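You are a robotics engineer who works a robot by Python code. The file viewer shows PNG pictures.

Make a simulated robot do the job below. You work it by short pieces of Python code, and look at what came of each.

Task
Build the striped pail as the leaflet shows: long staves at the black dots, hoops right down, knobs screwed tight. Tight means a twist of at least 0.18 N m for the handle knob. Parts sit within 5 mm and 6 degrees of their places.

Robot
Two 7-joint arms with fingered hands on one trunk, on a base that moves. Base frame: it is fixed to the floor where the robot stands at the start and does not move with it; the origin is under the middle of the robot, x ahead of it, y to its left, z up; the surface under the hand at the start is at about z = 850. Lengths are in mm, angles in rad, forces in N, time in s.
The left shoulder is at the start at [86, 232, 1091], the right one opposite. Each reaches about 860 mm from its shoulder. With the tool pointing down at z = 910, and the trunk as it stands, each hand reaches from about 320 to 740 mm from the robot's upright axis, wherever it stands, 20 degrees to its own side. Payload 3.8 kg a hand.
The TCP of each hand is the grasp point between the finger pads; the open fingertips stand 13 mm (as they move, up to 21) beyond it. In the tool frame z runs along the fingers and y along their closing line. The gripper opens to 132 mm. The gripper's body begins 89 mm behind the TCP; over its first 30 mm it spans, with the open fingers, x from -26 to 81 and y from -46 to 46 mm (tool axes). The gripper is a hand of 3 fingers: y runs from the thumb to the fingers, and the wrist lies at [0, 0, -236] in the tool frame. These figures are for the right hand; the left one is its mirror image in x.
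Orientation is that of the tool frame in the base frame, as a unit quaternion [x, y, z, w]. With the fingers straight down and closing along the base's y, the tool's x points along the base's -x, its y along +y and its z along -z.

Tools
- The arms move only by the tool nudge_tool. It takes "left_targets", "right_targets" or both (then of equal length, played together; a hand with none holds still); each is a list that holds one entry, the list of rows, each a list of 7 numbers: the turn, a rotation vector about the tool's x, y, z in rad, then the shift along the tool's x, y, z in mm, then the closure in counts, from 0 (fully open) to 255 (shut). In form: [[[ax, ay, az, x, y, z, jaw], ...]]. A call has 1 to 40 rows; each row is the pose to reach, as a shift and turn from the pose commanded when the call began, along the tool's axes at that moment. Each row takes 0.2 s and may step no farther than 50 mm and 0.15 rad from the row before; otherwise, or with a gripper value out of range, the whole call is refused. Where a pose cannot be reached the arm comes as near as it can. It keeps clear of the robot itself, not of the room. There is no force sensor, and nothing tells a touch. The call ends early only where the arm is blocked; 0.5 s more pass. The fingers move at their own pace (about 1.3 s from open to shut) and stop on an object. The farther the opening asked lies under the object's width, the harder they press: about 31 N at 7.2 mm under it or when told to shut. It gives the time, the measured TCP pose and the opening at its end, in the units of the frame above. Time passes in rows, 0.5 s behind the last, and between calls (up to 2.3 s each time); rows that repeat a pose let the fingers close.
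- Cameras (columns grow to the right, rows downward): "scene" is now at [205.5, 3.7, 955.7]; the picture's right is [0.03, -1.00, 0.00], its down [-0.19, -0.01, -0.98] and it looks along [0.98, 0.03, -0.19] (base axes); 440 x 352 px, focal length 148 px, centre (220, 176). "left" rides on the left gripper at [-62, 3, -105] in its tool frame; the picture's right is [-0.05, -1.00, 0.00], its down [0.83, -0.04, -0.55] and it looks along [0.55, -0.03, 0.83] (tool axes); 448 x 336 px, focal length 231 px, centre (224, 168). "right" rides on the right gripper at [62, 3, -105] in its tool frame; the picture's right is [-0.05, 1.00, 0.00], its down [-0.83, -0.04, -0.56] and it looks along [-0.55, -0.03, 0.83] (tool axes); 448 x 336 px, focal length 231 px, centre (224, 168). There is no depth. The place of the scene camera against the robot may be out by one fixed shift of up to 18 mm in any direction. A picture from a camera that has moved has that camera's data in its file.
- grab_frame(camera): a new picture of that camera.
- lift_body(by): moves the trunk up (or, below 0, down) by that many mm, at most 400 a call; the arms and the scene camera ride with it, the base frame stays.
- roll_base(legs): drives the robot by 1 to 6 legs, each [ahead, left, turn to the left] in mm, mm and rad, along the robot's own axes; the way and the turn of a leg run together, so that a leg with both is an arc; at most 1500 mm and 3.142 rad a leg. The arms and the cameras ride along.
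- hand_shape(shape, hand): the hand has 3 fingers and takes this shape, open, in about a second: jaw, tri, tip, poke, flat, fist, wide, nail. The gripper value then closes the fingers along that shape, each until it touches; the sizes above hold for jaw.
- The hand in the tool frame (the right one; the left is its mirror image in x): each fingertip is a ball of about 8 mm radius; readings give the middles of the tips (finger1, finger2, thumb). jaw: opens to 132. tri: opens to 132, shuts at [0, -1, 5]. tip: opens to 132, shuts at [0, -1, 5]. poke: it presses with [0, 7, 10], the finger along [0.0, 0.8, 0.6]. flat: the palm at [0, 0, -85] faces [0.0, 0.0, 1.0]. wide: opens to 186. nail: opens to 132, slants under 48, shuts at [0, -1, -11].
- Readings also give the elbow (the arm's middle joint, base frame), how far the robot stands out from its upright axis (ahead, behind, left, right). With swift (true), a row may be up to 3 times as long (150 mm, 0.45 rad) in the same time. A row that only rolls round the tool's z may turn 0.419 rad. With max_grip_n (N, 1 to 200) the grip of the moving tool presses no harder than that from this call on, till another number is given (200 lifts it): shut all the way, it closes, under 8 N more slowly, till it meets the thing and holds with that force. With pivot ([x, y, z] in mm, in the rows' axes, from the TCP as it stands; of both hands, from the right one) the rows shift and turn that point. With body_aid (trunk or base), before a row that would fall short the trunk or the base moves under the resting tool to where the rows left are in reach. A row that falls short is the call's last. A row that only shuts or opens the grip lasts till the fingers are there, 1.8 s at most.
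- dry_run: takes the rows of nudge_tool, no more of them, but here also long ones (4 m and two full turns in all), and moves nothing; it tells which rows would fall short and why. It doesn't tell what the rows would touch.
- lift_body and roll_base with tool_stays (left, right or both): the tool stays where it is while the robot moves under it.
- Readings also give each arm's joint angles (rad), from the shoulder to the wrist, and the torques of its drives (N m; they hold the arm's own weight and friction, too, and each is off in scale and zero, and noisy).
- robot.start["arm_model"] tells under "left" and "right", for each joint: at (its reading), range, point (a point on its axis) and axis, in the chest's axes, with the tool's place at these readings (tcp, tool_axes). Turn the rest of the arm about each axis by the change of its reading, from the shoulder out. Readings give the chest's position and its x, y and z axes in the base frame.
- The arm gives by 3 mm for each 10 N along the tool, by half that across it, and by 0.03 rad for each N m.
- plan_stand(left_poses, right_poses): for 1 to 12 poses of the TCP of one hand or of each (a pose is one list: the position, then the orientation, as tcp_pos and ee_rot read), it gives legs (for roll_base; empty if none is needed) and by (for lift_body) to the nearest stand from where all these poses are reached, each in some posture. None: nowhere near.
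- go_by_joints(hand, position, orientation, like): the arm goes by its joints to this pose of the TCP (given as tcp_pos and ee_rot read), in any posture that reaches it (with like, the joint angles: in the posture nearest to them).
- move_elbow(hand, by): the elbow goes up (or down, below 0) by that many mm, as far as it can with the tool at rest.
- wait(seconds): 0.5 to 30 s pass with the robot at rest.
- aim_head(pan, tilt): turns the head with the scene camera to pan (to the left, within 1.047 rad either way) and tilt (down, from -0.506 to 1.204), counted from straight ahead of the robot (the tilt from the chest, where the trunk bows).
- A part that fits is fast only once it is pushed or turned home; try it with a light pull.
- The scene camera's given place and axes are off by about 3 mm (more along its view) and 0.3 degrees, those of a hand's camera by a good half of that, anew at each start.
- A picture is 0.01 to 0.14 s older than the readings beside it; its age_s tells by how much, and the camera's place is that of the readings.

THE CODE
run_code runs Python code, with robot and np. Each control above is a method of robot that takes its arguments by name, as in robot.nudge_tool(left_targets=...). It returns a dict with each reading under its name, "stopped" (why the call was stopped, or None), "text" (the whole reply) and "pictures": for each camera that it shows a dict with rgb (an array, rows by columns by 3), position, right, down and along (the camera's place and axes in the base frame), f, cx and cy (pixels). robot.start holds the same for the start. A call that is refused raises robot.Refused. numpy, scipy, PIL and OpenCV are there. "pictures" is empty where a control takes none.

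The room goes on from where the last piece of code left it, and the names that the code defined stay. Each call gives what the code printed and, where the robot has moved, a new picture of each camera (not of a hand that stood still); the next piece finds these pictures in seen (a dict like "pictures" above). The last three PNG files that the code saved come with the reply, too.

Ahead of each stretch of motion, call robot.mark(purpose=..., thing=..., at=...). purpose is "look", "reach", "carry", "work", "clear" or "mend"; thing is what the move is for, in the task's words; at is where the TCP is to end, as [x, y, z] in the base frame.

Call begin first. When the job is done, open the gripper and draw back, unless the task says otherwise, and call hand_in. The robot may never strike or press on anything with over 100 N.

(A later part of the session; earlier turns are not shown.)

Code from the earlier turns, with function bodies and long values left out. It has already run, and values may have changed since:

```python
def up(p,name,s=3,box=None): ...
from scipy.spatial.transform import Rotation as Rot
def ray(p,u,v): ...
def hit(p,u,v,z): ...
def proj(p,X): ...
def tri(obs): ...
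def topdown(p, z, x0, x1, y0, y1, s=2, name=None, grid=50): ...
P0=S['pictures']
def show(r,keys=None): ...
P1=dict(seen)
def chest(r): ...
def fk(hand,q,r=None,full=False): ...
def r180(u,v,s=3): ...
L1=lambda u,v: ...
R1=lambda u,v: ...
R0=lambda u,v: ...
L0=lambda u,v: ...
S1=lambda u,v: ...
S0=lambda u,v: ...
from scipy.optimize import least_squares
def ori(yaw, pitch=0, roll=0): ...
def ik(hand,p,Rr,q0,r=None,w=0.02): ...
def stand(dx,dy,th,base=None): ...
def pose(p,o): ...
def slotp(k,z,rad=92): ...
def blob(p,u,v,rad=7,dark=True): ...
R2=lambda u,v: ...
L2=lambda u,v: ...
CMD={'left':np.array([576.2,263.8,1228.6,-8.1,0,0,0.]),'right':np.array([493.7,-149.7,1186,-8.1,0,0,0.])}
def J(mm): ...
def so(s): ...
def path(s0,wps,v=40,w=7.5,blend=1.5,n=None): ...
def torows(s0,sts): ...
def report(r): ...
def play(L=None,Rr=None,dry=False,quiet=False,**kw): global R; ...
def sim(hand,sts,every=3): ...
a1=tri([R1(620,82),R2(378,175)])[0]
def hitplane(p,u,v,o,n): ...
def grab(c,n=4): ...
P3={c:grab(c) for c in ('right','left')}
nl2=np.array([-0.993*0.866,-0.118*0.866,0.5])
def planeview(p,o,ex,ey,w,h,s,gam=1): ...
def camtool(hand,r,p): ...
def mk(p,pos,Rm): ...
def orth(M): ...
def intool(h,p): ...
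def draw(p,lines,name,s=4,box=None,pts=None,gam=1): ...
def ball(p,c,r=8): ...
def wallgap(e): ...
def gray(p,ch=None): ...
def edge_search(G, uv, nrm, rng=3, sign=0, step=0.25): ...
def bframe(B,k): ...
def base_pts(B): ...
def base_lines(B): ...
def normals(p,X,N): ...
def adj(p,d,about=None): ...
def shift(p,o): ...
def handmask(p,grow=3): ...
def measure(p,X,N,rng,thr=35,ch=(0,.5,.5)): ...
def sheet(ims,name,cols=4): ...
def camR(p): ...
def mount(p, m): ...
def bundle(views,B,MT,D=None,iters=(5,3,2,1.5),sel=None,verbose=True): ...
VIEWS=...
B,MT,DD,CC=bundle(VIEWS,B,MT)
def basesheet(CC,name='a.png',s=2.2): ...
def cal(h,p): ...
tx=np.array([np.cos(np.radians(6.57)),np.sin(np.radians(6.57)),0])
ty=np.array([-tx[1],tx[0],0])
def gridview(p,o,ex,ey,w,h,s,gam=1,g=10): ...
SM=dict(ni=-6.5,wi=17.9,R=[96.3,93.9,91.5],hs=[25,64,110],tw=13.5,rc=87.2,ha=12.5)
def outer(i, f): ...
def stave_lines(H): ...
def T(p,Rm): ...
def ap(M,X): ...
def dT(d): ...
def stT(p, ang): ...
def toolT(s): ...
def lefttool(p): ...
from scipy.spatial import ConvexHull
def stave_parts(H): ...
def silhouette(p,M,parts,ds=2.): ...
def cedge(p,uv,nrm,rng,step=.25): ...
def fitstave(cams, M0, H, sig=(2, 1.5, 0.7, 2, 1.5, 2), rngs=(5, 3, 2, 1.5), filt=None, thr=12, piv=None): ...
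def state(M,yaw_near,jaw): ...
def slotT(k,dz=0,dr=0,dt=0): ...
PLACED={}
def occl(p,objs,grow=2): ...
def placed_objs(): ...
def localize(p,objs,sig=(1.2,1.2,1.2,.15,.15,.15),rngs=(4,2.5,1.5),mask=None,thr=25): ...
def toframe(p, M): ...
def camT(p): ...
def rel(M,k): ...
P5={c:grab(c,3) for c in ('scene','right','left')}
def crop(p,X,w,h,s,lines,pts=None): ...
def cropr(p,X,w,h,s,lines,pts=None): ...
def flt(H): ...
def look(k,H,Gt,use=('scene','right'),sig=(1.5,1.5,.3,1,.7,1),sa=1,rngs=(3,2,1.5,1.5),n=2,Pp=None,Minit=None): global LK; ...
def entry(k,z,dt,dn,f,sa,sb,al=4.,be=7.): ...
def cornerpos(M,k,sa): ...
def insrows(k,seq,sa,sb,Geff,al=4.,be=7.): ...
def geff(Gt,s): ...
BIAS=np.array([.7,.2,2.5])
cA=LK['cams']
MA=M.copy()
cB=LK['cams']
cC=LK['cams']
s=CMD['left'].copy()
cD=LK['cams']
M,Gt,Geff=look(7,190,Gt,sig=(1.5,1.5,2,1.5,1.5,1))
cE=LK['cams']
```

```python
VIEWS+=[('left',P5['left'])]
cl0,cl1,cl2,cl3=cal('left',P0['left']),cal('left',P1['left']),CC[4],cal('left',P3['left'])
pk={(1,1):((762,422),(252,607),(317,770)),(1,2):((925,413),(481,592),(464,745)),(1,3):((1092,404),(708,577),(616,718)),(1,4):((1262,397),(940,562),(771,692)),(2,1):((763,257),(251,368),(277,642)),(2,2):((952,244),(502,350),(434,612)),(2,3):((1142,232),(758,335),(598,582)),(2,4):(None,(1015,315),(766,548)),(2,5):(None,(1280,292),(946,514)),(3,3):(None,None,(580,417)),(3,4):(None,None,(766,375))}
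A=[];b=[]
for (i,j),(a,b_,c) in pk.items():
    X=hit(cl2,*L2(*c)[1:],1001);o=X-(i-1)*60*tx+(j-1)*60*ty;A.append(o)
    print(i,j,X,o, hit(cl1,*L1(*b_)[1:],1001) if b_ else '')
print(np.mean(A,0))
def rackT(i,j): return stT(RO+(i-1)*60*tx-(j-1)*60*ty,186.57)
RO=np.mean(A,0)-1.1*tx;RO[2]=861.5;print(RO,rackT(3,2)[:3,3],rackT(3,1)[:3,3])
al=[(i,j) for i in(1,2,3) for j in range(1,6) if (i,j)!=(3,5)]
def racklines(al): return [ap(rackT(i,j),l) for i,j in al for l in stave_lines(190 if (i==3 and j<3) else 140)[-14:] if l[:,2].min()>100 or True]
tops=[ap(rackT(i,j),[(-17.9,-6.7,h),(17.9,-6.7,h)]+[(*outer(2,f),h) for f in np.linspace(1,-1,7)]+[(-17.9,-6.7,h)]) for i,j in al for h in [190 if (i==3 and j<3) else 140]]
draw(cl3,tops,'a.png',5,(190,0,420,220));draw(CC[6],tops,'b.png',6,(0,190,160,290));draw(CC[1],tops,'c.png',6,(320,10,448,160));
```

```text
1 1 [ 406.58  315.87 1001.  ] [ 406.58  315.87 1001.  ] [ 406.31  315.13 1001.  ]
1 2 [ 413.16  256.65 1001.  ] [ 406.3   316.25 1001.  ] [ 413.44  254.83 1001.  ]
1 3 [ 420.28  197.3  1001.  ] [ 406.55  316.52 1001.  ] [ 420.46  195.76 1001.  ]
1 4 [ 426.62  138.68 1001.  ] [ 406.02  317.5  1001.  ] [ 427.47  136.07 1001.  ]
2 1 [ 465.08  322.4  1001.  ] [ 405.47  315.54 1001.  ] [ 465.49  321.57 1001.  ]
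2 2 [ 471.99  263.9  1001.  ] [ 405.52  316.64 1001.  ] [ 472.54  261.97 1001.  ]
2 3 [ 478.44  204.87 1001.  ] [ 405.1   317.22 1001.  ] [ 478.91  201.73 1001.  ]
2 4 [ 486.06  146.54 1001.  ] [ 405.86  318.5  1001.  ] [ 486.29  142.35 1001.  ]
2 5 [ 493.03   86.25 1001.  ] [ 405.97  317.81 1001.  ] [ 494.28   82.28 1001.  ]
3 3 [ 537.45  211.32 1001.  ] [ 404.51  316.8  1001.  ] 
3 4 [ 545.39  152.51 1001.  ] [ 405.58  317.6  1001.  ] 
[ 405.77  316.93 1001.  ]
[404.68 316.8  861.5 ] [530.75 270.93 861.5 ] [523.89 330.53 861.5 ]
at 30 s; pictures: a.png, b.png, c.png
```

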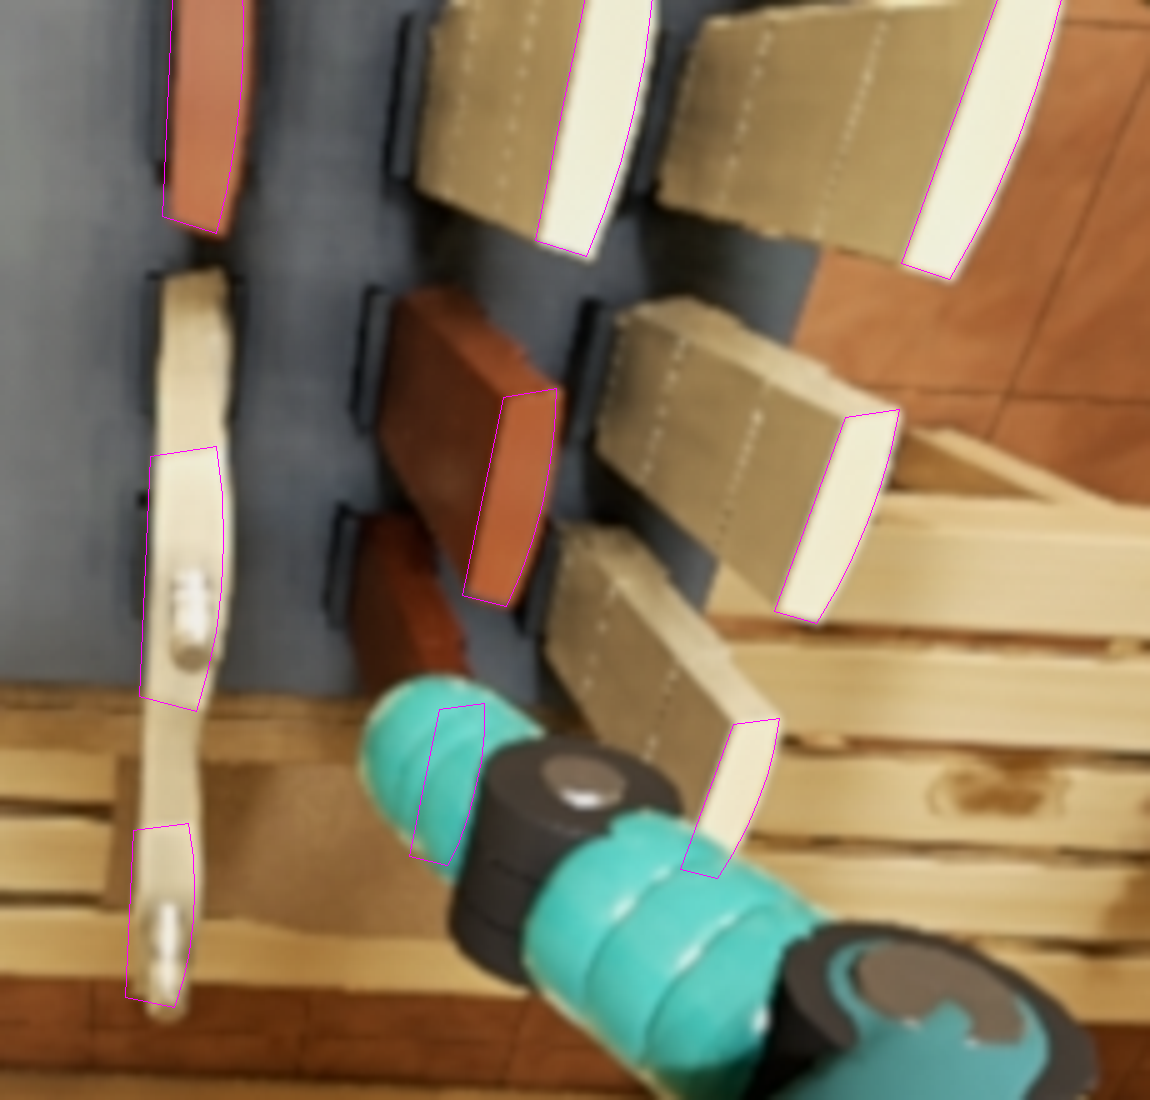

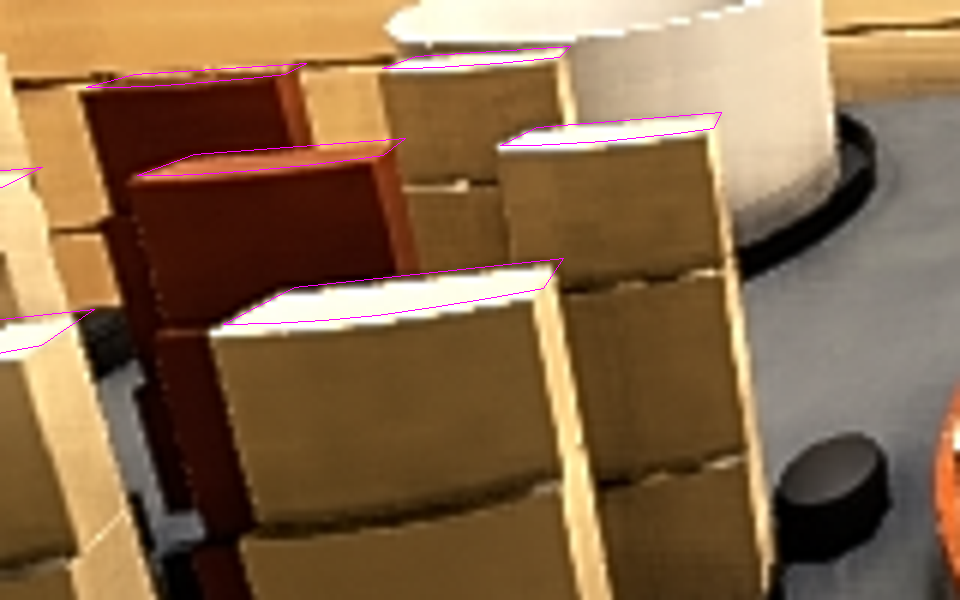

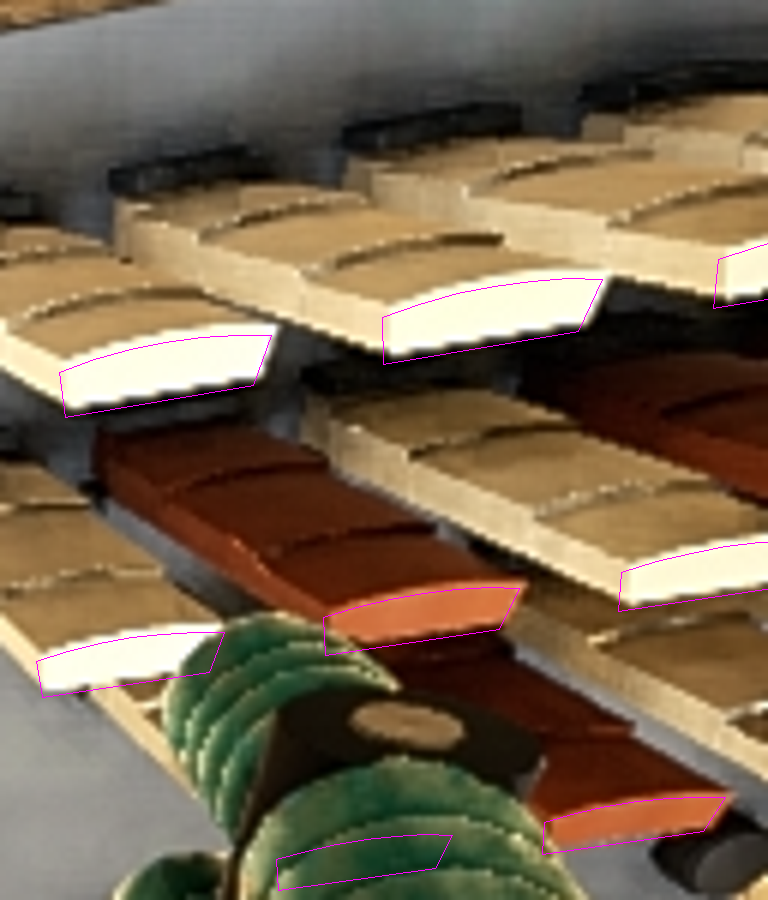

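```python
RO+=[-1.1,.3,-.5]
RACK={ij:(190 if (ij[0]==3 and ij[1]<3) else 140) for ij in al};RACK.pop((3,2))
def hulls(H):
    P=stave_parts(H)
    if H>150: P=P+[np.array([(a*3.5,-.8+b*3.5,h) for a in(-1,1) for b in(-1,1) for h in(H,H+25)])]
    return [ConvexHull(V).equations for V in P]
HU={140:hulls(140),190:hulls(190)}
def spts(H):
    X=[]
    for V in stave_parts(H):
        lo,hi=V[:,2].min(),V[:,2].max();sec=np.unique(V[:,:2],axis=0)
        for h in np.linspace(lo,hi,6): X+=[(*x,h) for x in sec]
    return np.array(X)
SP={140:spts(140),190:spts(190)}
def handballs(jaw,side=-1):
    o=max(132*(1-jaw/255),9)/2+8;e=o-13;Bs=[]
    for y,z,r_ in((o,5,8),(22+e*.8,-4,9),(31+e*.65,-14,11),(39+e*.5,-27,11),(46+e*.35,-42,14),(42+e*.15,-66,13),(35,-90,14)):
        Bs+=[(12,y,z,r_),(-12,y,z,r_),(0,-y,z,r_)]
    Bs+=[(0,y,-110,26) for y in(-20,0,20)]+[(side*66,3,-112,20),(side*42,0,-122,12)]
    return np.array(Bs,float)
def obstacles(skip=None):
    return [('slot%d'%k,slotT(k,-25),h) for k,h in PLACED.items()]+[('rack%d%d'%ij,rackT(*ij),h) for ij,h in RACK.items() if ij!=skip]
LINER=dict(c=np.array([730,235.]),r=79,top=1000)
def clear(s0,sts,G=None,H=140,skip=None,sub=3):
    allp=np.vstack([s0,sts]);out={}
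    obs=[(n,np.linalg.inv(M_),h) for n,M_,h in obstacles(skip)]
    for i in range(len(sts)*sub+1):
        a=i/sub;j=min(int(a),len(sts)-1);s=allp[j]+(allp[j+1]-allp[j])*(a-j);A=T(BIAS,np.eye(3))@toolT(s)
        hb=handballs(s[6]);sets=[('hand',ap(A,hb[:,:3]),hb[:,3])]
        if G is not None: sets.append(('held',ap(A@G,SP[H]),0))
        for nm,X,rad in sets:
            ds={n:min(((ap(Mi,X)@E[:,:3].T+E[:,3]).max(1)-rad).min() for E in HU[h]) for n,Mi,h in obs if np.linalg.norm(ap(Mi,X.mean(0))[:2])<160}
            ds['liner']=(np.maximum(np.linalg.norm(X[:,:2]-LINER['c'],axis=1)-LINER['r'],X[:,2]-LINER['top'])-rad).min()
            ds['leaflet']=(np.maximum((X-a1)@nl2,X[:,1]+35)-rad).min()
            ds['base']=(np.maximum(np.linalg.norm(X[:,:2]-[B['cx'],B['cy']],axis=1)-101,X[:,2]-B['z'])-rad).min()
            for n,d in ds.items():
                if d<out.get((nm,n),(15,))[0]: out[(nm,n)]=(round(float(d),1),round(a,1))
    return out
def Geq(opt,H,depth):
    Rb=np.array([[1,0,0],[0,-1,0],[0,0,-1.]]) if opt=='B' else np.array([[-1,0,0],[0,1,0],[0,0,-1.]])
    tilt=GEQ[opt]['tilt'];Rm=Rot.from_euler('x',tilt,degrees=True).as_matrix()@Rb
    return T([0,GEQ[opt]['y'],5],Rm)@T([0,0,-(H-depth-5)],np.eye(3))
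GEQ={'B':dict(tilt=3.9,y=-.4),'A':dict(tilt=3.9,y=1.5)}
print(Geq('B',190,13),Geq('A',190,13))
def cmdfor(Mw,G,yaw,jaw=255):
    s=state(Mw@np.linalg.inv(G),yaw,jaw);s[:3]-=BIAS;return s
def along(s,d,jaw=None):
    s=s.copy();s[2]+=d
    if jaw is not None: s[6]=jaw
    return s
BIAS=np.array([.3,.2,2.5])
OPEN=J(34)
g=cmdfor(rackT(3,1),Geq('A',190,13),97,OPEN);print(g)
s=CMD['left'].copy();dn=along(s,-4)
rel_=[dn,along(dn,0,215),along(dn,0,OPEN)]
PLACED[7]=190
mv=path(rel_[-1],[along(dn,60),[590,60,1110,97,0,3.9,OPEN],along(g,68)+[6,-30,0,0,0,0,0],along(g,55),g],v=38,blend=1.6)
print(len(mv),clear(rel_[-1],mv))
```

```text
[[  1.     0.     0.     0.  ]
 [  0.    -1.     0.07 -12.1 ]
 [  0.    -0.07  -1.   176.6 ]
 [  0.     0.     0.     1.  ]] [[ -1.     0.     0.     0.  ]
 [  0.     1.     0.07 -10.2 ]
 [  0.     0.07  -1.   176.6 ]
 [  0.     0.     0.     1.  ]]
[ 524.31  330.84 1035.39   96.57   -0.      3.9   189.32]
16 {('hand', 'slot7'): (-0.2, 2.3), ('hand', 'rack31'): (11.3, 13.3)}
at 30 s; pictures: none, as the robot has not moved
```

```python
mv=path(rel_[-1],[along(dn,50)+[-1,6,0,0,0,0,0],along(dn,78)+[-8,50,0,0,0,0,0],along(g,76)+[5,-40,0,0,0,0,0],along(g,52),g],v=36,blend=1.5)
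cl=clear(rel_[-1],mv);print(len(mv),cl)
if min([v[0] for v in cl.values()]+[99])>5:
    robot.mark(purpose="clear",thing="long stave",at=[float(v) for v in dn[:3]])
    play(rel_,quiet=True)
    robot.mark(purpose="reach",thing="long stave",at=[float(v) for v in g[:3]])
    r=play(np.vstack([mv,[along(g,0,225),along(g,0,255)]]))
    RACK.pop((3,1))
    Pg=grab('left',2);pt=lefttool(Pg)
    Gt,x,ms=fitstave([pt],Geq('A',190,13),190,sig=(2,1.5,1.5,2,1.5,2));print(x);print(Gt)
    draw(pt,[ap(Gt,l) for l in stave_lines(190)],'a.png',6,(160,40,290,220),pts=ms[0][2]);
```

```text
16 {('hand', 'slot7'): (0.1, 2.0), ('hand', 'rack31'): (11.6, 14.3)}
at 30 s; pictures: none, as the robot has not moved
```

```python
o_=rel_[-1]
mv=path(o_,[along(o_,40)+[-1,6,0,0,0,0,0],along(o_,74)+[-8,50,0,0,0,0,0],along(g,76)+[5,-40,0,0,0,0,0],along(g,52),g],v=36,blend=1.5)
cl=clear(o_,mv);print(len(mv),cl)
if min([v[0] for v in cl.values()]+[99])>5:
    robot.mark(purpose="clear",thing="long stave",at=[float(v) for v in dn[:3]])
    play(rel_,quiet=True)
    robot.mark(purpose="reach",thing="long stave",at=[float(v) for v in g[:3]])
    r=play(np.vstack([mv,[along(g,0,225),along(g,0,255)]]))
    RACK.pop((3,1))
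    Pg=grab('left',2);pt=lefttool(Pg)
    Gt,x,ms=fitstave([pt],Geq('A',190,13),190,sig=(2,1.5,1.5,2,1.5,2));print(x);print(Gt)
    draw(pt,[ap(Gt,l) for l in stave_lines(190)],'a.png',6,(160,40,290,220),pts=ms[0][2]);
```

```text
16 {('hand', 'slot7'): (11.1, 1.7), ('hand', 'rack31'): (11.6, 14.3)}
left cmd [ 524.31  330.84 1035.39   96.57   -0.      3.9   255.  ] err [-1.81 -0.74 -2.49] rot(deg) [-0.38 -0.68  0.09] open 11.0 elbow [276.5, 481.7, 1292.5]
    q [1.742, 1.672, -1.58, 1.817, -1.244, 1.501, 0.726] tau [15.06, 2.24, 7.16, -4.26, 0.07, 0.06, 0.02]
right cmd [ 578. -305.  990.   97.    0.    0.    0.] err [ 1.8  0.  -0.3] rot(deg) [0.16 0.01 0.22] open 131.9 elbow [319.8, -457.8, 1219.7]
    q [1.58, 0.942, -1.258, 1.386, 1.648, -1.581, -2.63] tau [12.99, 4.45, 7.21, 0.43, 0.19, 0.0, -0.1]
t 38.1 stopped None
[-2.16  0.45  2.02 -0.31 -1.31 -0.12]
[[ -1.    -0.     0.02  -1.84]
 [ -0.     1.     0.07 -10.56]
 [ -0.02   0.07  -1.   174.51]
 [  0.     0.     0.     1.  ]]
at 38 s; pictures: scene, left, a.png
```

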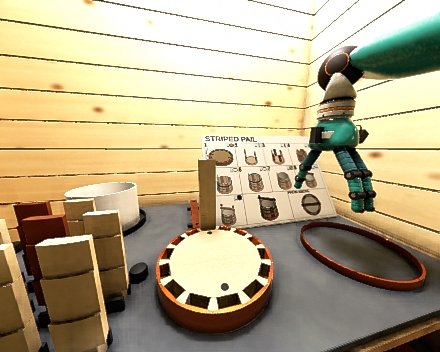

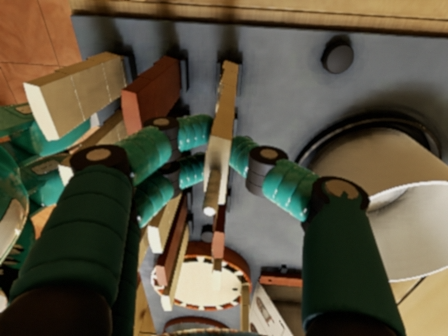

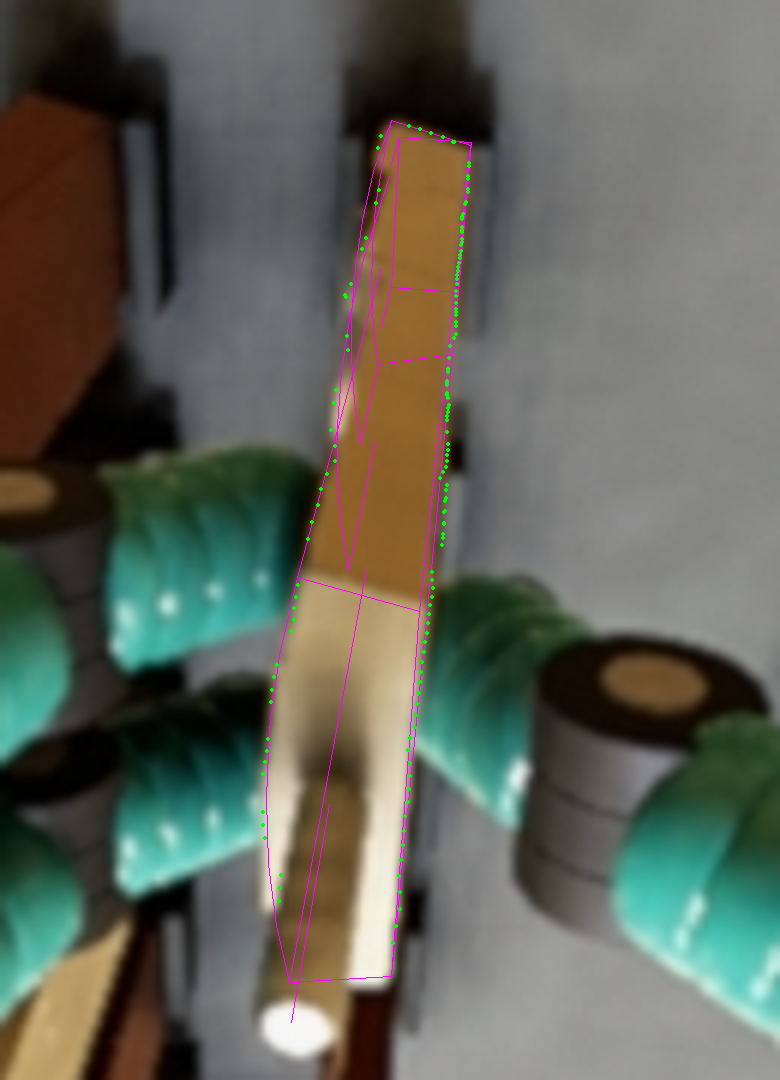

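```python
def fitstave(cams,M0,H,sig=(2,1.5,.7,2,1.5,2),rngs=(5,3,2,1.5),filt=None,thr=12,piv=None,top=True):
    piv=np.array([0,0,H-15.]) if piv is None else np.array(piv,float);Pv=T(piv,np.eye(3));Pi=np.linalg.inv(Pv);parts=stave_parts(H);x=np.zeros(6)
    Mx=lambda x:M0@Pv@dT(x)@Pi
    for rng in rngs:
        ms=[]
        for ci,p in enumerate(cams):
            X,nn=silhouette(p,Mx(x),parts);cp=ap(np.linalg.inv(M0),p['position']);side=np.sign(cp[0]);own=np.linalg.norm(cp[:2])<80
            if own and H>150: k=~((X[:,2]>H-1)&(X[:,0]*side<-14));X,nn=X[k],nn[k]
            if filt is not None: k=filt(ci,X);X,nn=X[k],nn[k]
            if own and top:
                a=np.array([side*SM['wi'],SM['ni'],H]);b=np.array([*outer(2,side),H]);Xe=a+np.linspace(.15,.85,7)[:,None]*(b-a)
                d=np.diff(proj(p,ap(Mx(x),[a,b])),axis=0)[0];d/=np.linalg.norm(d)
                X=np.vstack([X,Xe]);nn=np.vstack([nn,np.tile([-d[1],d[0]],(7,1))])
            if len(X)==0: ms.append((np.zeros((0,3)),np.zeros((0,2)),np.zeros((0,2))));continue
            e,g=cedge(p,proj(p,ap(Mx(x),X)),nn,rng);ok=g>np.where(own&(X[:,2]==H),thr*.5,thr);ms.append((X[ok],nn[ok],e[ok]))
        def f(x):
            r_=np.concatenate([((proj(p,ap(Mx(x),X))-e)*nn).sum(1)/.6 for p,(X,nn,e) in zip(cams,ms)])
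            return np.r_[np.sign(r_)*np.sqrt(2*np.log1p(r_**2/2)),x/sig]
        x=least_squares(f,x).x
    return Mx(x),x,ms
Gt,x,ms=fitstave([pt],Geq('A',190,13),190,sig=(2,1.5,1.5,2,1.5,2));print(x);print(Gt)
SB=1
hov=cmdfor(entry(0,8,2.5,2.5,1,1,1),Gt,97);print(hov)
s=CMD['left'].copy();u=along(s,36)
mv=np.vstack([path(s,[u],v=16,blend=1)[:-1],path(along(s,32),[[560,318,1088,97,0,3.9,255],[594,262,1094,97,0,3.9,255],[596,120,1098,97,0,3,255],[530,0,1096,97,-1,0,255],along(hov,8)+[12,14,0,0,0,0,0],hov],v=38,blend=1.5)])
cl=clear(s,mv,Gt,190);print(len(mv),cl)
if min(v[0] for k,v in cl.items() if k!=('held','base'))>8:
    robot.mark(purpose="carry",thing="long stave",at=[float(v) for v in hov[:3]])
    r=play(mv)
    M,Gt,Geff=look(0,190,Gt,sig=(1.5,1.5,1.5,1.5,1,1),rngs=(4,3,2,1.5))
```

```text
[-1.71  0.41  1.86 -0.29 -1.13 -0.22]
[[ -1.    -0.     0.02  -1.73]
 [ -0.     1.     0.07 -10.56]
 [ -0.02   0.07  -1.   174.68]
 [  0.     0.     0.     1.  ]]
[ 430.94  -64.87 1073.63   96.41   -5.13   -2.81  255.  ]
18 {('held', 'base'): (8.0, 18.0)}
Traceback (most recent call last):
  File "code45", line 28, in <module>
    if min(v[0] for k,v in cl.items() if k!=('held','base'))>8:
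       ~~~^^^^^^^^^^^^^^^^^^^^^^^^^^^^^^^^^^^^^^^^^^^^^^^^^^
ValueError: min() iterable argument is empty
at 38 s; pictures: none, as the robot has not moved
```

```python
def worst(cl,ign=(('held','base'),)): return min([v[0] for k,v in cl.items() if k not in ign]+[99])
robot.mark(purpose="carry",thing="long stave",at=[float(v) for v in hov[:3]])
r=play(mv)
M,Gt,Geff=look(0,190,Gt,sig=(1.5,1.5,1.5,1.5,1,1),rngs=(4,3,2,1.5))
```

```text
left cmd [ 430.94  -64.87 1073.63   96.41   -5.13   -2.81  255.  ] err [-1.34 -1.03  0.47] rot(deg) [-0.6  -0.43 -0.04] open 11.0 elbow [417.4, 252.1, 1354.0]
    q [2.089, 0.824, -1.501, 1.979, -1.215, 1.292, 1.799] tau [18.84, 3.49, 6.75, -5.03, -0.12, -0.18, 0.0]
right cmd [ 578. -305.  990.   97.    0.    0.    0.] err [ 1.2 -0.2 -0.1] rot(deg) [0.24 0.1  0.06] open 131.9 elbow [317.8, -459.1, 1222.3]
    q [1.576, 0.939, -1.26, 1.381, 1.648, -1.581, -2.634] tau [13.06, 4.31, 7.68, 0.37, 0.2, 0.0, -0.14]
t 42.2 stopped None
[('left', array([-0.11,  1.74,  1.75,  0.14, -0.03, -0.04]), 101), ('scene', array([ 0.03, -0.34,  0.03, -0.01,  0.01, -0.04]), 96), ('right', array([ 0.12,  0.19, -0.36, -0.05, -0.  , -0.05]), 130)]
tool seen - cmd [-1.33  0.11  0.8  -0.26 -0.53 -0.4 ]
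fit change [ 1.86 -0.21  3.82 -0.27  0.68 -0.96] 
rel [-3.43 -2.1  12.29 -7.69  5.17 -1.19] corner gaps t,n,z [ 3.89  2.83 10.17]
   left 161 [ 3.82  2.82 10.16]
   scene 113 [ 4.14  3.34 10.16]
   right 45 [ 4.66  3.1  10.22]
at 42 s; pictures: scene, left, a.png
```

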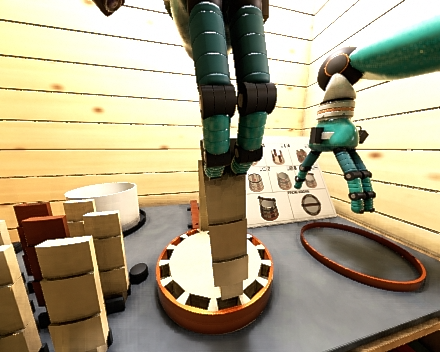

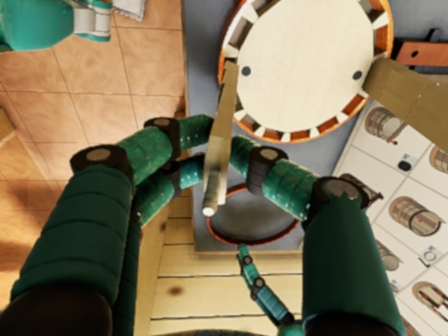

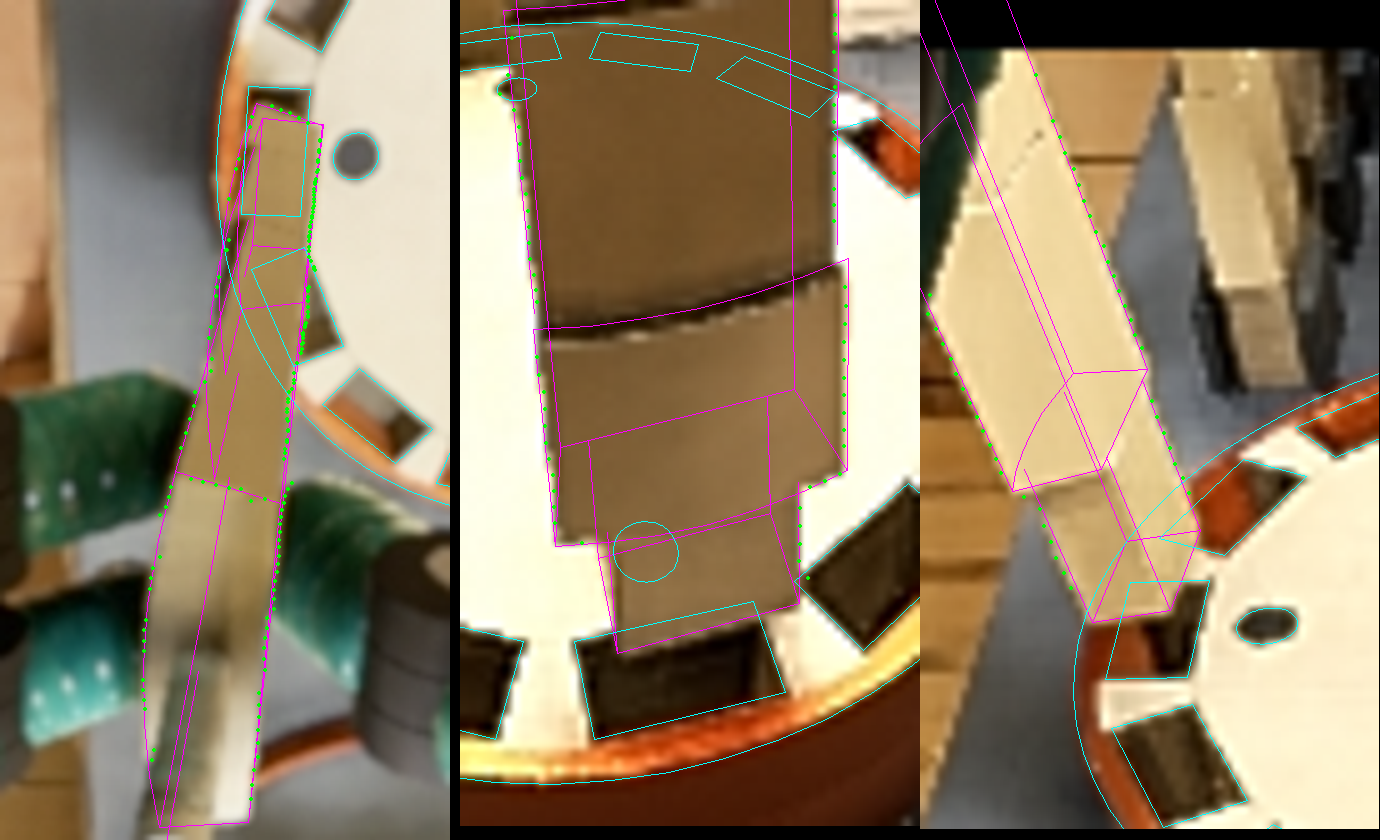

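```python
def dipseq(z0,dt=2.5,ot=-1.2,dn=2.6,on=-1.2):
    return [((z0+1.5)/2,dt,dn,1),(1.5,dt,dn,1),(-1.4,dt,dn,1),(-2.2,dt,dn,1),(-2.3,(dt+ot)/2,(dn+on)/2,.98),(-2.6,ot,on,.96),(-3.2,ot,on,.93),(-4.5,ot,on,.87),(-7,ot*.7,on*.7,.72)]
pl=insrows(0,dipseq(10),1,1,Geff)
robot.mark(purpose="carry",thing="long stave",at=[float(v) for v in pl[-1,:3]])
r=play(pl);Ge=Geff.copy()
M,Gt,Geff=look(0,190,Gt,sig=(1.5,1.5,.5,1.5,1.5,1))
```

```text
left cmd [ 435.52  -66.46 1056.81   97.82   -2.88   -0.14  255.  ] err [-2.22 -0.94  5.29] rot(deg) [-0.52 -0.34  0.21] open 11.3 elbow [421.5, 239.3, 1343.1]
    q [2.061, 0.784, -1.513, 1.911, -1.183, 1.319, 1.777] tau [15.53, 2.33, 3.31, -3.57, -0.2, 0.29, 0.04]
right cmd [ 578. -305.  990.   97.    0.    0.    0.] err [ 0.7 -0.9 -0.9] rot(deg) [0.24 0.1  0.06] open 131.9 elbow [325.5, -457.7, 1219.3]
    q [1.574, 0.937, -1.26, 1.379, 1.648, -1.58, -2.634] tau [13.05, 3.68, 7.68, 0.55, 0.19, -0.02, -0.1]
t 44.5 stopped None
[('left', array([-1.23,  1.14,  1.34,  0.1 ,  0.09, -0.08]), 112), ('scene', array([ 0.03, -0.35,  0.09, -0.01,  0.  , -0.02]), 97), ('right', array([ 0.07,  0.22, -0.36, -0.04,  0.  , -0.05]), 123)]
tool seen - cmd [-2.04 -0.23  6.56 -0.03 -0.47 -0.21]
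fit change [-0.11  0.46  0.64 -1.82  0.77 -0.27] 
rel [-0.96 -2.52  1.22 -6.69  3.55 -0.06] corner gaps t,n,z [ 1.5   2.93 -0.4 ]
   left 119 [ 0.15  2.84 -0.43]
   scene 112 [ 1.96  3.22 -0.44]
   right 51 [ 1.85  3.14 -0.37]
at 44 s; pictures: scene, left, a.png
```

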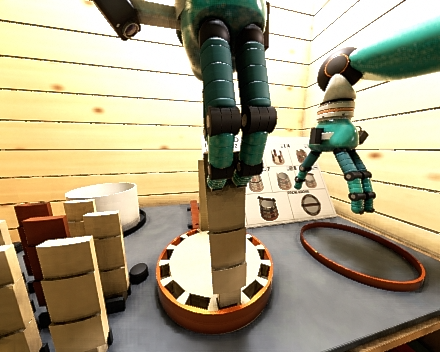

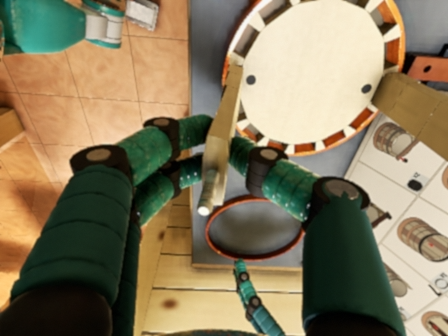

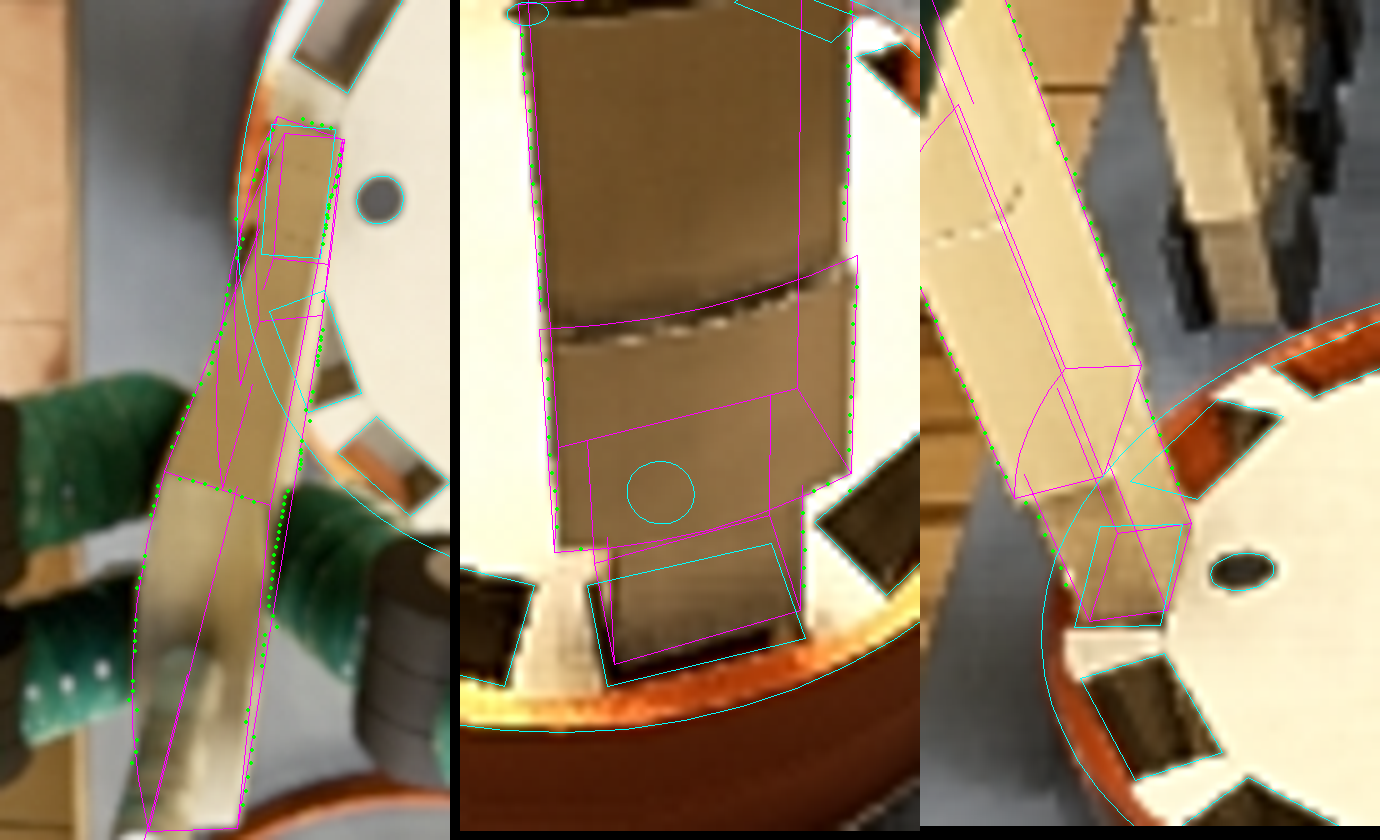

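```python
def vstate(k,z,Geff,dt=0,dn=0,be=0):
    return state(slotT(k)@T([dt,dn,z],Rot.from_euler('x',-be,degrees=True))@np.linalg.inv(Geff),CMD['left'][3],255)
def cornerpos(M,k,sa): return rel(M,k)[:3]
tg=vstate(0,2.5,Ge)
robot.mark(purpose="mend",thing="long stave",at=[float(v) for v in tg[:3]])
r=play(path(CMD['left'],[along(CMD['left'],9),tg],v=12,w=3,blend=.8))
M,Gt,Geff=look(0,190,Gt,sig=(1.5,1.5,.5,1.5,1.5,1),rngs=(4,3,2,1.5))
```

```text
left cmd [ 452.7   -74.46 1065.61   97.94    0.12    4.83  255.  ] err [-1.6  -0.24  0.49] rot(deg) [-0.49 -0.24  0.28] open 11.3 elbow [424.8, 225.9, 1333.4]
    q [2.037, 0.724, -1.504, 1.731, -1.091, 1.414, 1.653] tau [21.25, 3.53, 6.51, -5.33, -0.01, -0.09, -0.02]
right cmd [ 578. -305.  990.   97.    0.    0.    0.] err [ 1.1 -0.6  0.2] rot(deg) [ 0.25 -0.07  0.06] open 131.9 elbow [321.0, -457.1, 1217.8]
    q [1.576, 0.939, -1.26, 1.381, 1.648, -1.581, -2.634] tau [12.69, 3.52, 7.1, 0.22, 0.2, 0.02, -0.08]
t 45.8 stopped None
[('left', array([-0.64,  1.73,  1.7 ,  0.14,  0.05, -0.11]), 107), ('scene', array([-0.07, -0.35,  0.06, -0.02,  0.  , -0.03]), 99), ('right', array([ 0.89, -0.59, -0.86, -0.02, -0.07, -0.03]), 125)]
tool seen - cmd [-1.33  0.44  2.72  0.08 -0.35 -0.1 ]
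fit change [ 0.43 -0.09  0.09  1.04 -0.5  -0.62] 
rel [ 0.55 -1.11  4.97 -0.5   0.05 -0.62] corner gaps t,n,z [ 0.55 -1.11  4.97]
   left 158 [ 0.38 -0.43  4.9 ]
   scene 118 [ 0.28 -1.36  4.85]
   right 55 [ 0.67 -1.65  5.  ]
at 46 s; pictures: scene, left, a.png
```

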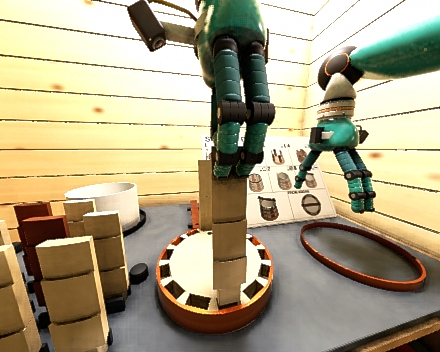

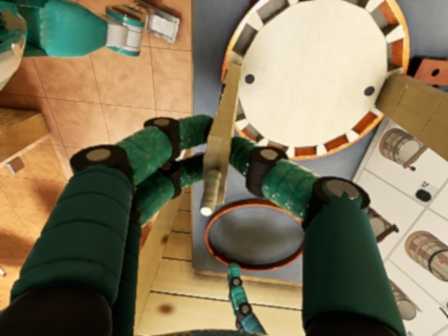

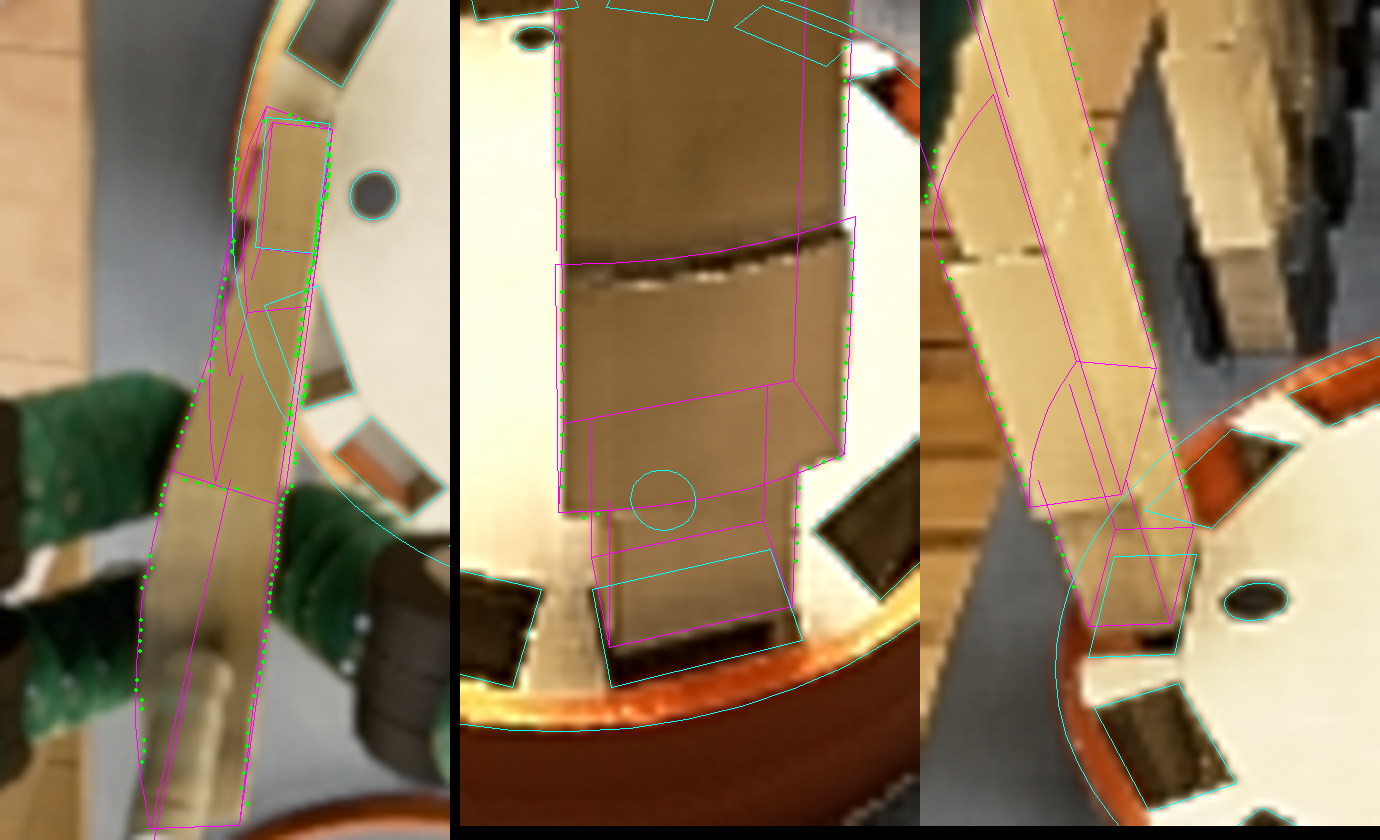

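```python
DATA=[]
DATA.append(dict(k=0,H=190,M=M.copy(),cams=LK['cams'],P=LK['P'],placed=dict(PLACED)))
pl=np.array([vstate(0,z,Geff,.1,-.2) for z in (4,2.5,0,-3)])
robot.mark(purpose="carry",thing="long stave",at=[float(v) for v in pl[-1,:3]])
r=play(pl);Ge=Geff.copy()
M,Gt,Geff=look(0,190,Gt,sig=(1.5,1.5,.5,1.5,1.5,1))
```

```text
left cmd [ 453.34  -74.97 1057.61   98.56    0.19    5.33  255.  ] err [-0.64 -0.43  0.39] rot(deg) [-0.4  -0.5   0.14] open 11.3 elbow [428.5, 224.1, 1329.4]
    q [2.023, 0.716, -1.513, 1.726, -1.098, 1.405, 1.658] tau [20.67, 3.32, 6.65, -4.7, 0.01, -0.1, 0.03]
right cmd [ 578. -305.  990.   97.    0.    0.    0.] err [ 0.   0.  -0.3] rot(deg) [ 0.25 -0.07  0.06] open 131.9 elbow [321.0, -457.1, 1217.8]
    q [1.576, 0.939, -1.26, 1.381, 1.648, -1.581, -2.634] tau [12.66, 4.01, 7.27, 0.57, 0.26, 0.02, -0.1]
t 47.0 stopped None
[('left', array([-0.66,  1.56,  0.46,  0.16,  0.06, -0.15]), 108), ('scene', array([-0.1 , -0.19,  0.02, -0.03,  0.  , -0.03]), 96), ('right', array([ 0.39, -0.98, -0.39,  0.03, -0.03, -0.02]), 121)]
tool seen - cmd [-0.7  -0.44  3.07 -0.03 -0.27 -0.13]
fit change [ 0.09 -0.04 -0.33  0.24 -0.02 -0.05] 
rel [-0.42 -0.1  -2.98  0.21 -0.1  -0.16] corner gaps t,n,z [-0.42 -0.1  -2.98]
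   left 159 [-0.73  0.34 -3.06]
   scene 113 [-0.56 -0.08 -3.09]
   right 59 [-0.81 -0.46 -3.01]
at 47 s; pictures: scene, left, a.png
```

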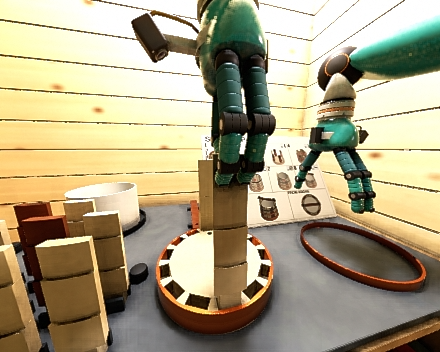

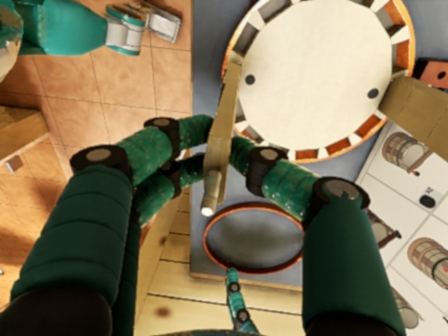

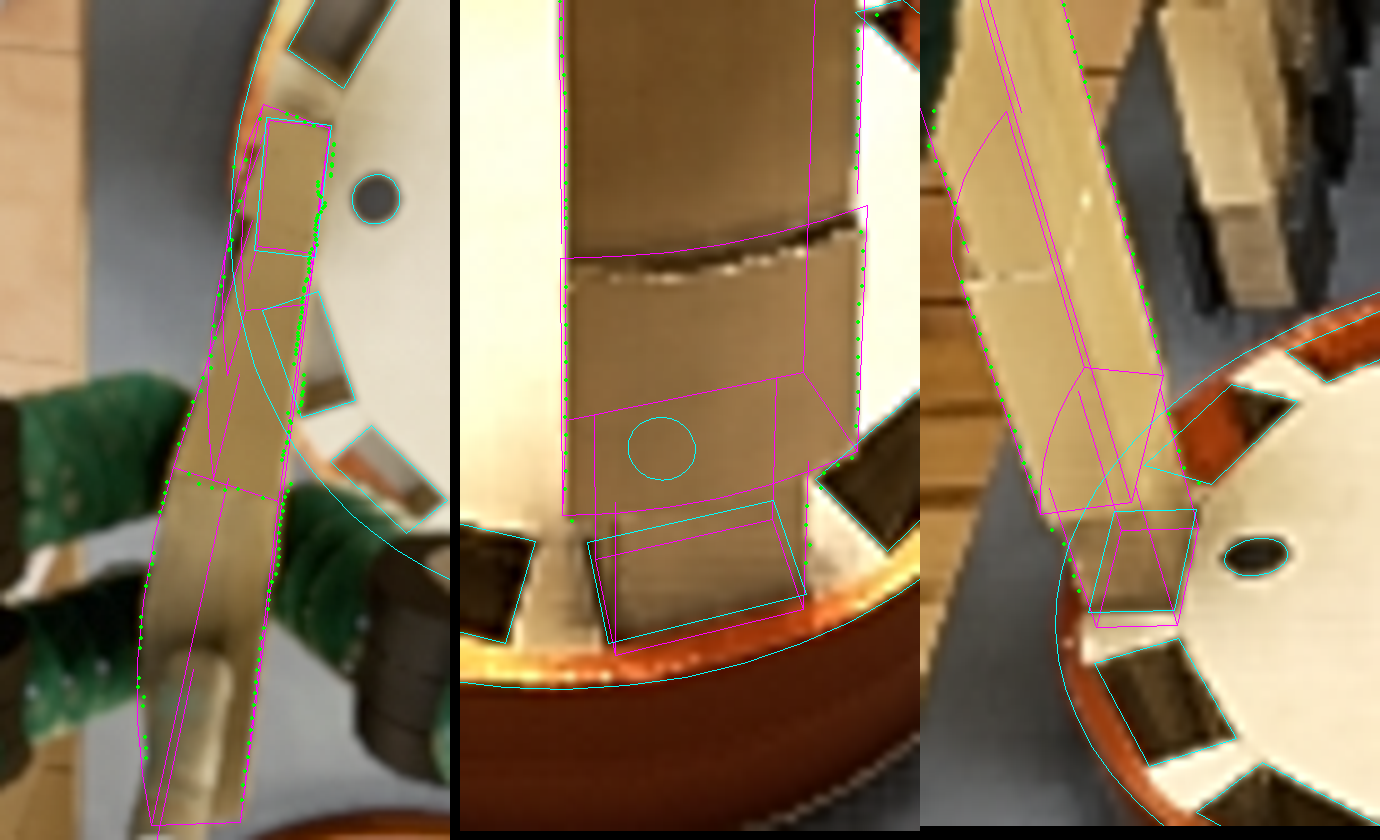

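```python
DATA.append(dict(k=0,H=190,M=M.copy(),cams=LK['cams'],P=LK['P'],placed=dict(PLACED)))
GEQ['A']=dict(tilt=4.5,y=1.4)
BR=np.array([-1.,-.3,-1.]);BB=np.array([-.8,0,2.])
def grasp_state(ij,opt):
    G=Geq(opt,140,8);s=state(rackT(*ij)@np.linalg.inv(G),97 if opt=='A' else -83,OPEN);s[:3]-=BR;return s
def seat_rows(k,Geff,z0,zend=-26.8):
    zs=[z for z in (-7,-13,-19,-23.5) if z<z0-2]+[zend]
    return np.array([vstate(k,z,Geff) for z in zs])
def seat_and_release(k,H,thing,Geff,z0,zend=-26.8):
    pl=seat_rows(k,Geff,z0,zend)
    robot.mark(purpose="work",thing=thing,at=[float(v) for v in pl[-1,:3]])
    r=play(pl,quiet=True)
    print('seat: z err',r['left_tcp_pos'][2]-CMD['left'][2],'tau',r['left_joint torques'][:4])
    return r
def fetch(ij,opt,thing,via,k=None,H=140,up0=1.5,dry=False):
    global Gt,pt
    s=CMD['left'].copy();o_=along(s,up0,OPEN);g=grasp_state(ij,opt)
    if k is not None: PLACED[k]=H
    wps=[]
    for w in via:   # (x,y,z,fraction of the turn)
        f=w[3];wps.append([w[0],w[1],w[2],*(o_[3:6]+(g[3:6]-o_[3:6])*f),OPEN])
    mv=path(o_,[along(o_,34 if H==140 else 62)]+wps+[along(g,36),g],v=36,w=8,blend=1.4)
    cl=clear(o_,mv);print(len(mv),cl)
    if dry or worst(cl)<4: return None
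    robot.mark(purpose="clear",thing=thing[0],at=[float(v) for v in o_[:3]])
    play([along(s,up0*.5,222),o_],quiet=True)
    robot.mark(purpose="reach",thing=thing[1],at=[float(v) for v in g[:3]])
    r=play(np.vstack([mv,[along(g,0,225),along(g,0,255)]]))
    RACK.pop(ij)
    Pg=grab('left',2);pt=lefttool(Pg)
    Gt,x,ms=fitstave([pt],Geq(opt,140,8),140,sig=(2,1.5,1.5,2,1.5,2));print('in hand',x,Gt[:3,3])
    draw(pt,[ap(Gt,l) for l in stave_lines(140)],'b.png',5,(160,40,290,220),pts=ms[0][2]);
    return r
seat_and_release(0,190,"long stave",Geff,-3,-26)
M,Gt,Geff=look(0,190,Gt,sig=(1.5,1.5,.5,1.5,1.5,1))
if rel(M,0)[2]<-23:
    BIAS=np.array([-.8,0,0.])
    fetch((2,4),'A',("long stave","dark stave"),[(462,-20,1104,.3),(480,110,1060,.9)],0,190)
```

```text
seat: z err 3.697515206272328 tau [16.39, 2.27, 3.98, -3.83]
[('left', array([-0.91,  1.82,  2.44,  0.15,  0.02, -0.09]), 94), ('scene', array([-0.1 , -0.29, -0.03, -0.  , -0.01, -0.03]), 97), ('right', array([ 0.53, -0.97, -0.49,  0.04, -0.02, -0.03]), 114)]
tool seen - cmd [-1.02 -0.36  6.3  -0.18 -0.31 -0.09]
fit change [-0.45 -0.23  0.03 -0.09 -0.31  0.25] 
rel [  0.51  -0.11 -22.74  -0.05  -0.27   0.09] corner gaps t,n,z [  0.51  -0.11 -22.74]
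   left 159 [ -0.97   0.43 -22.8 ]
   scene 99 [  0.38  -0.56 -22.74]
   right 64 [  0.18  -0.26 -22.76]
at 48 s; pictures: scene, left, a.png
```

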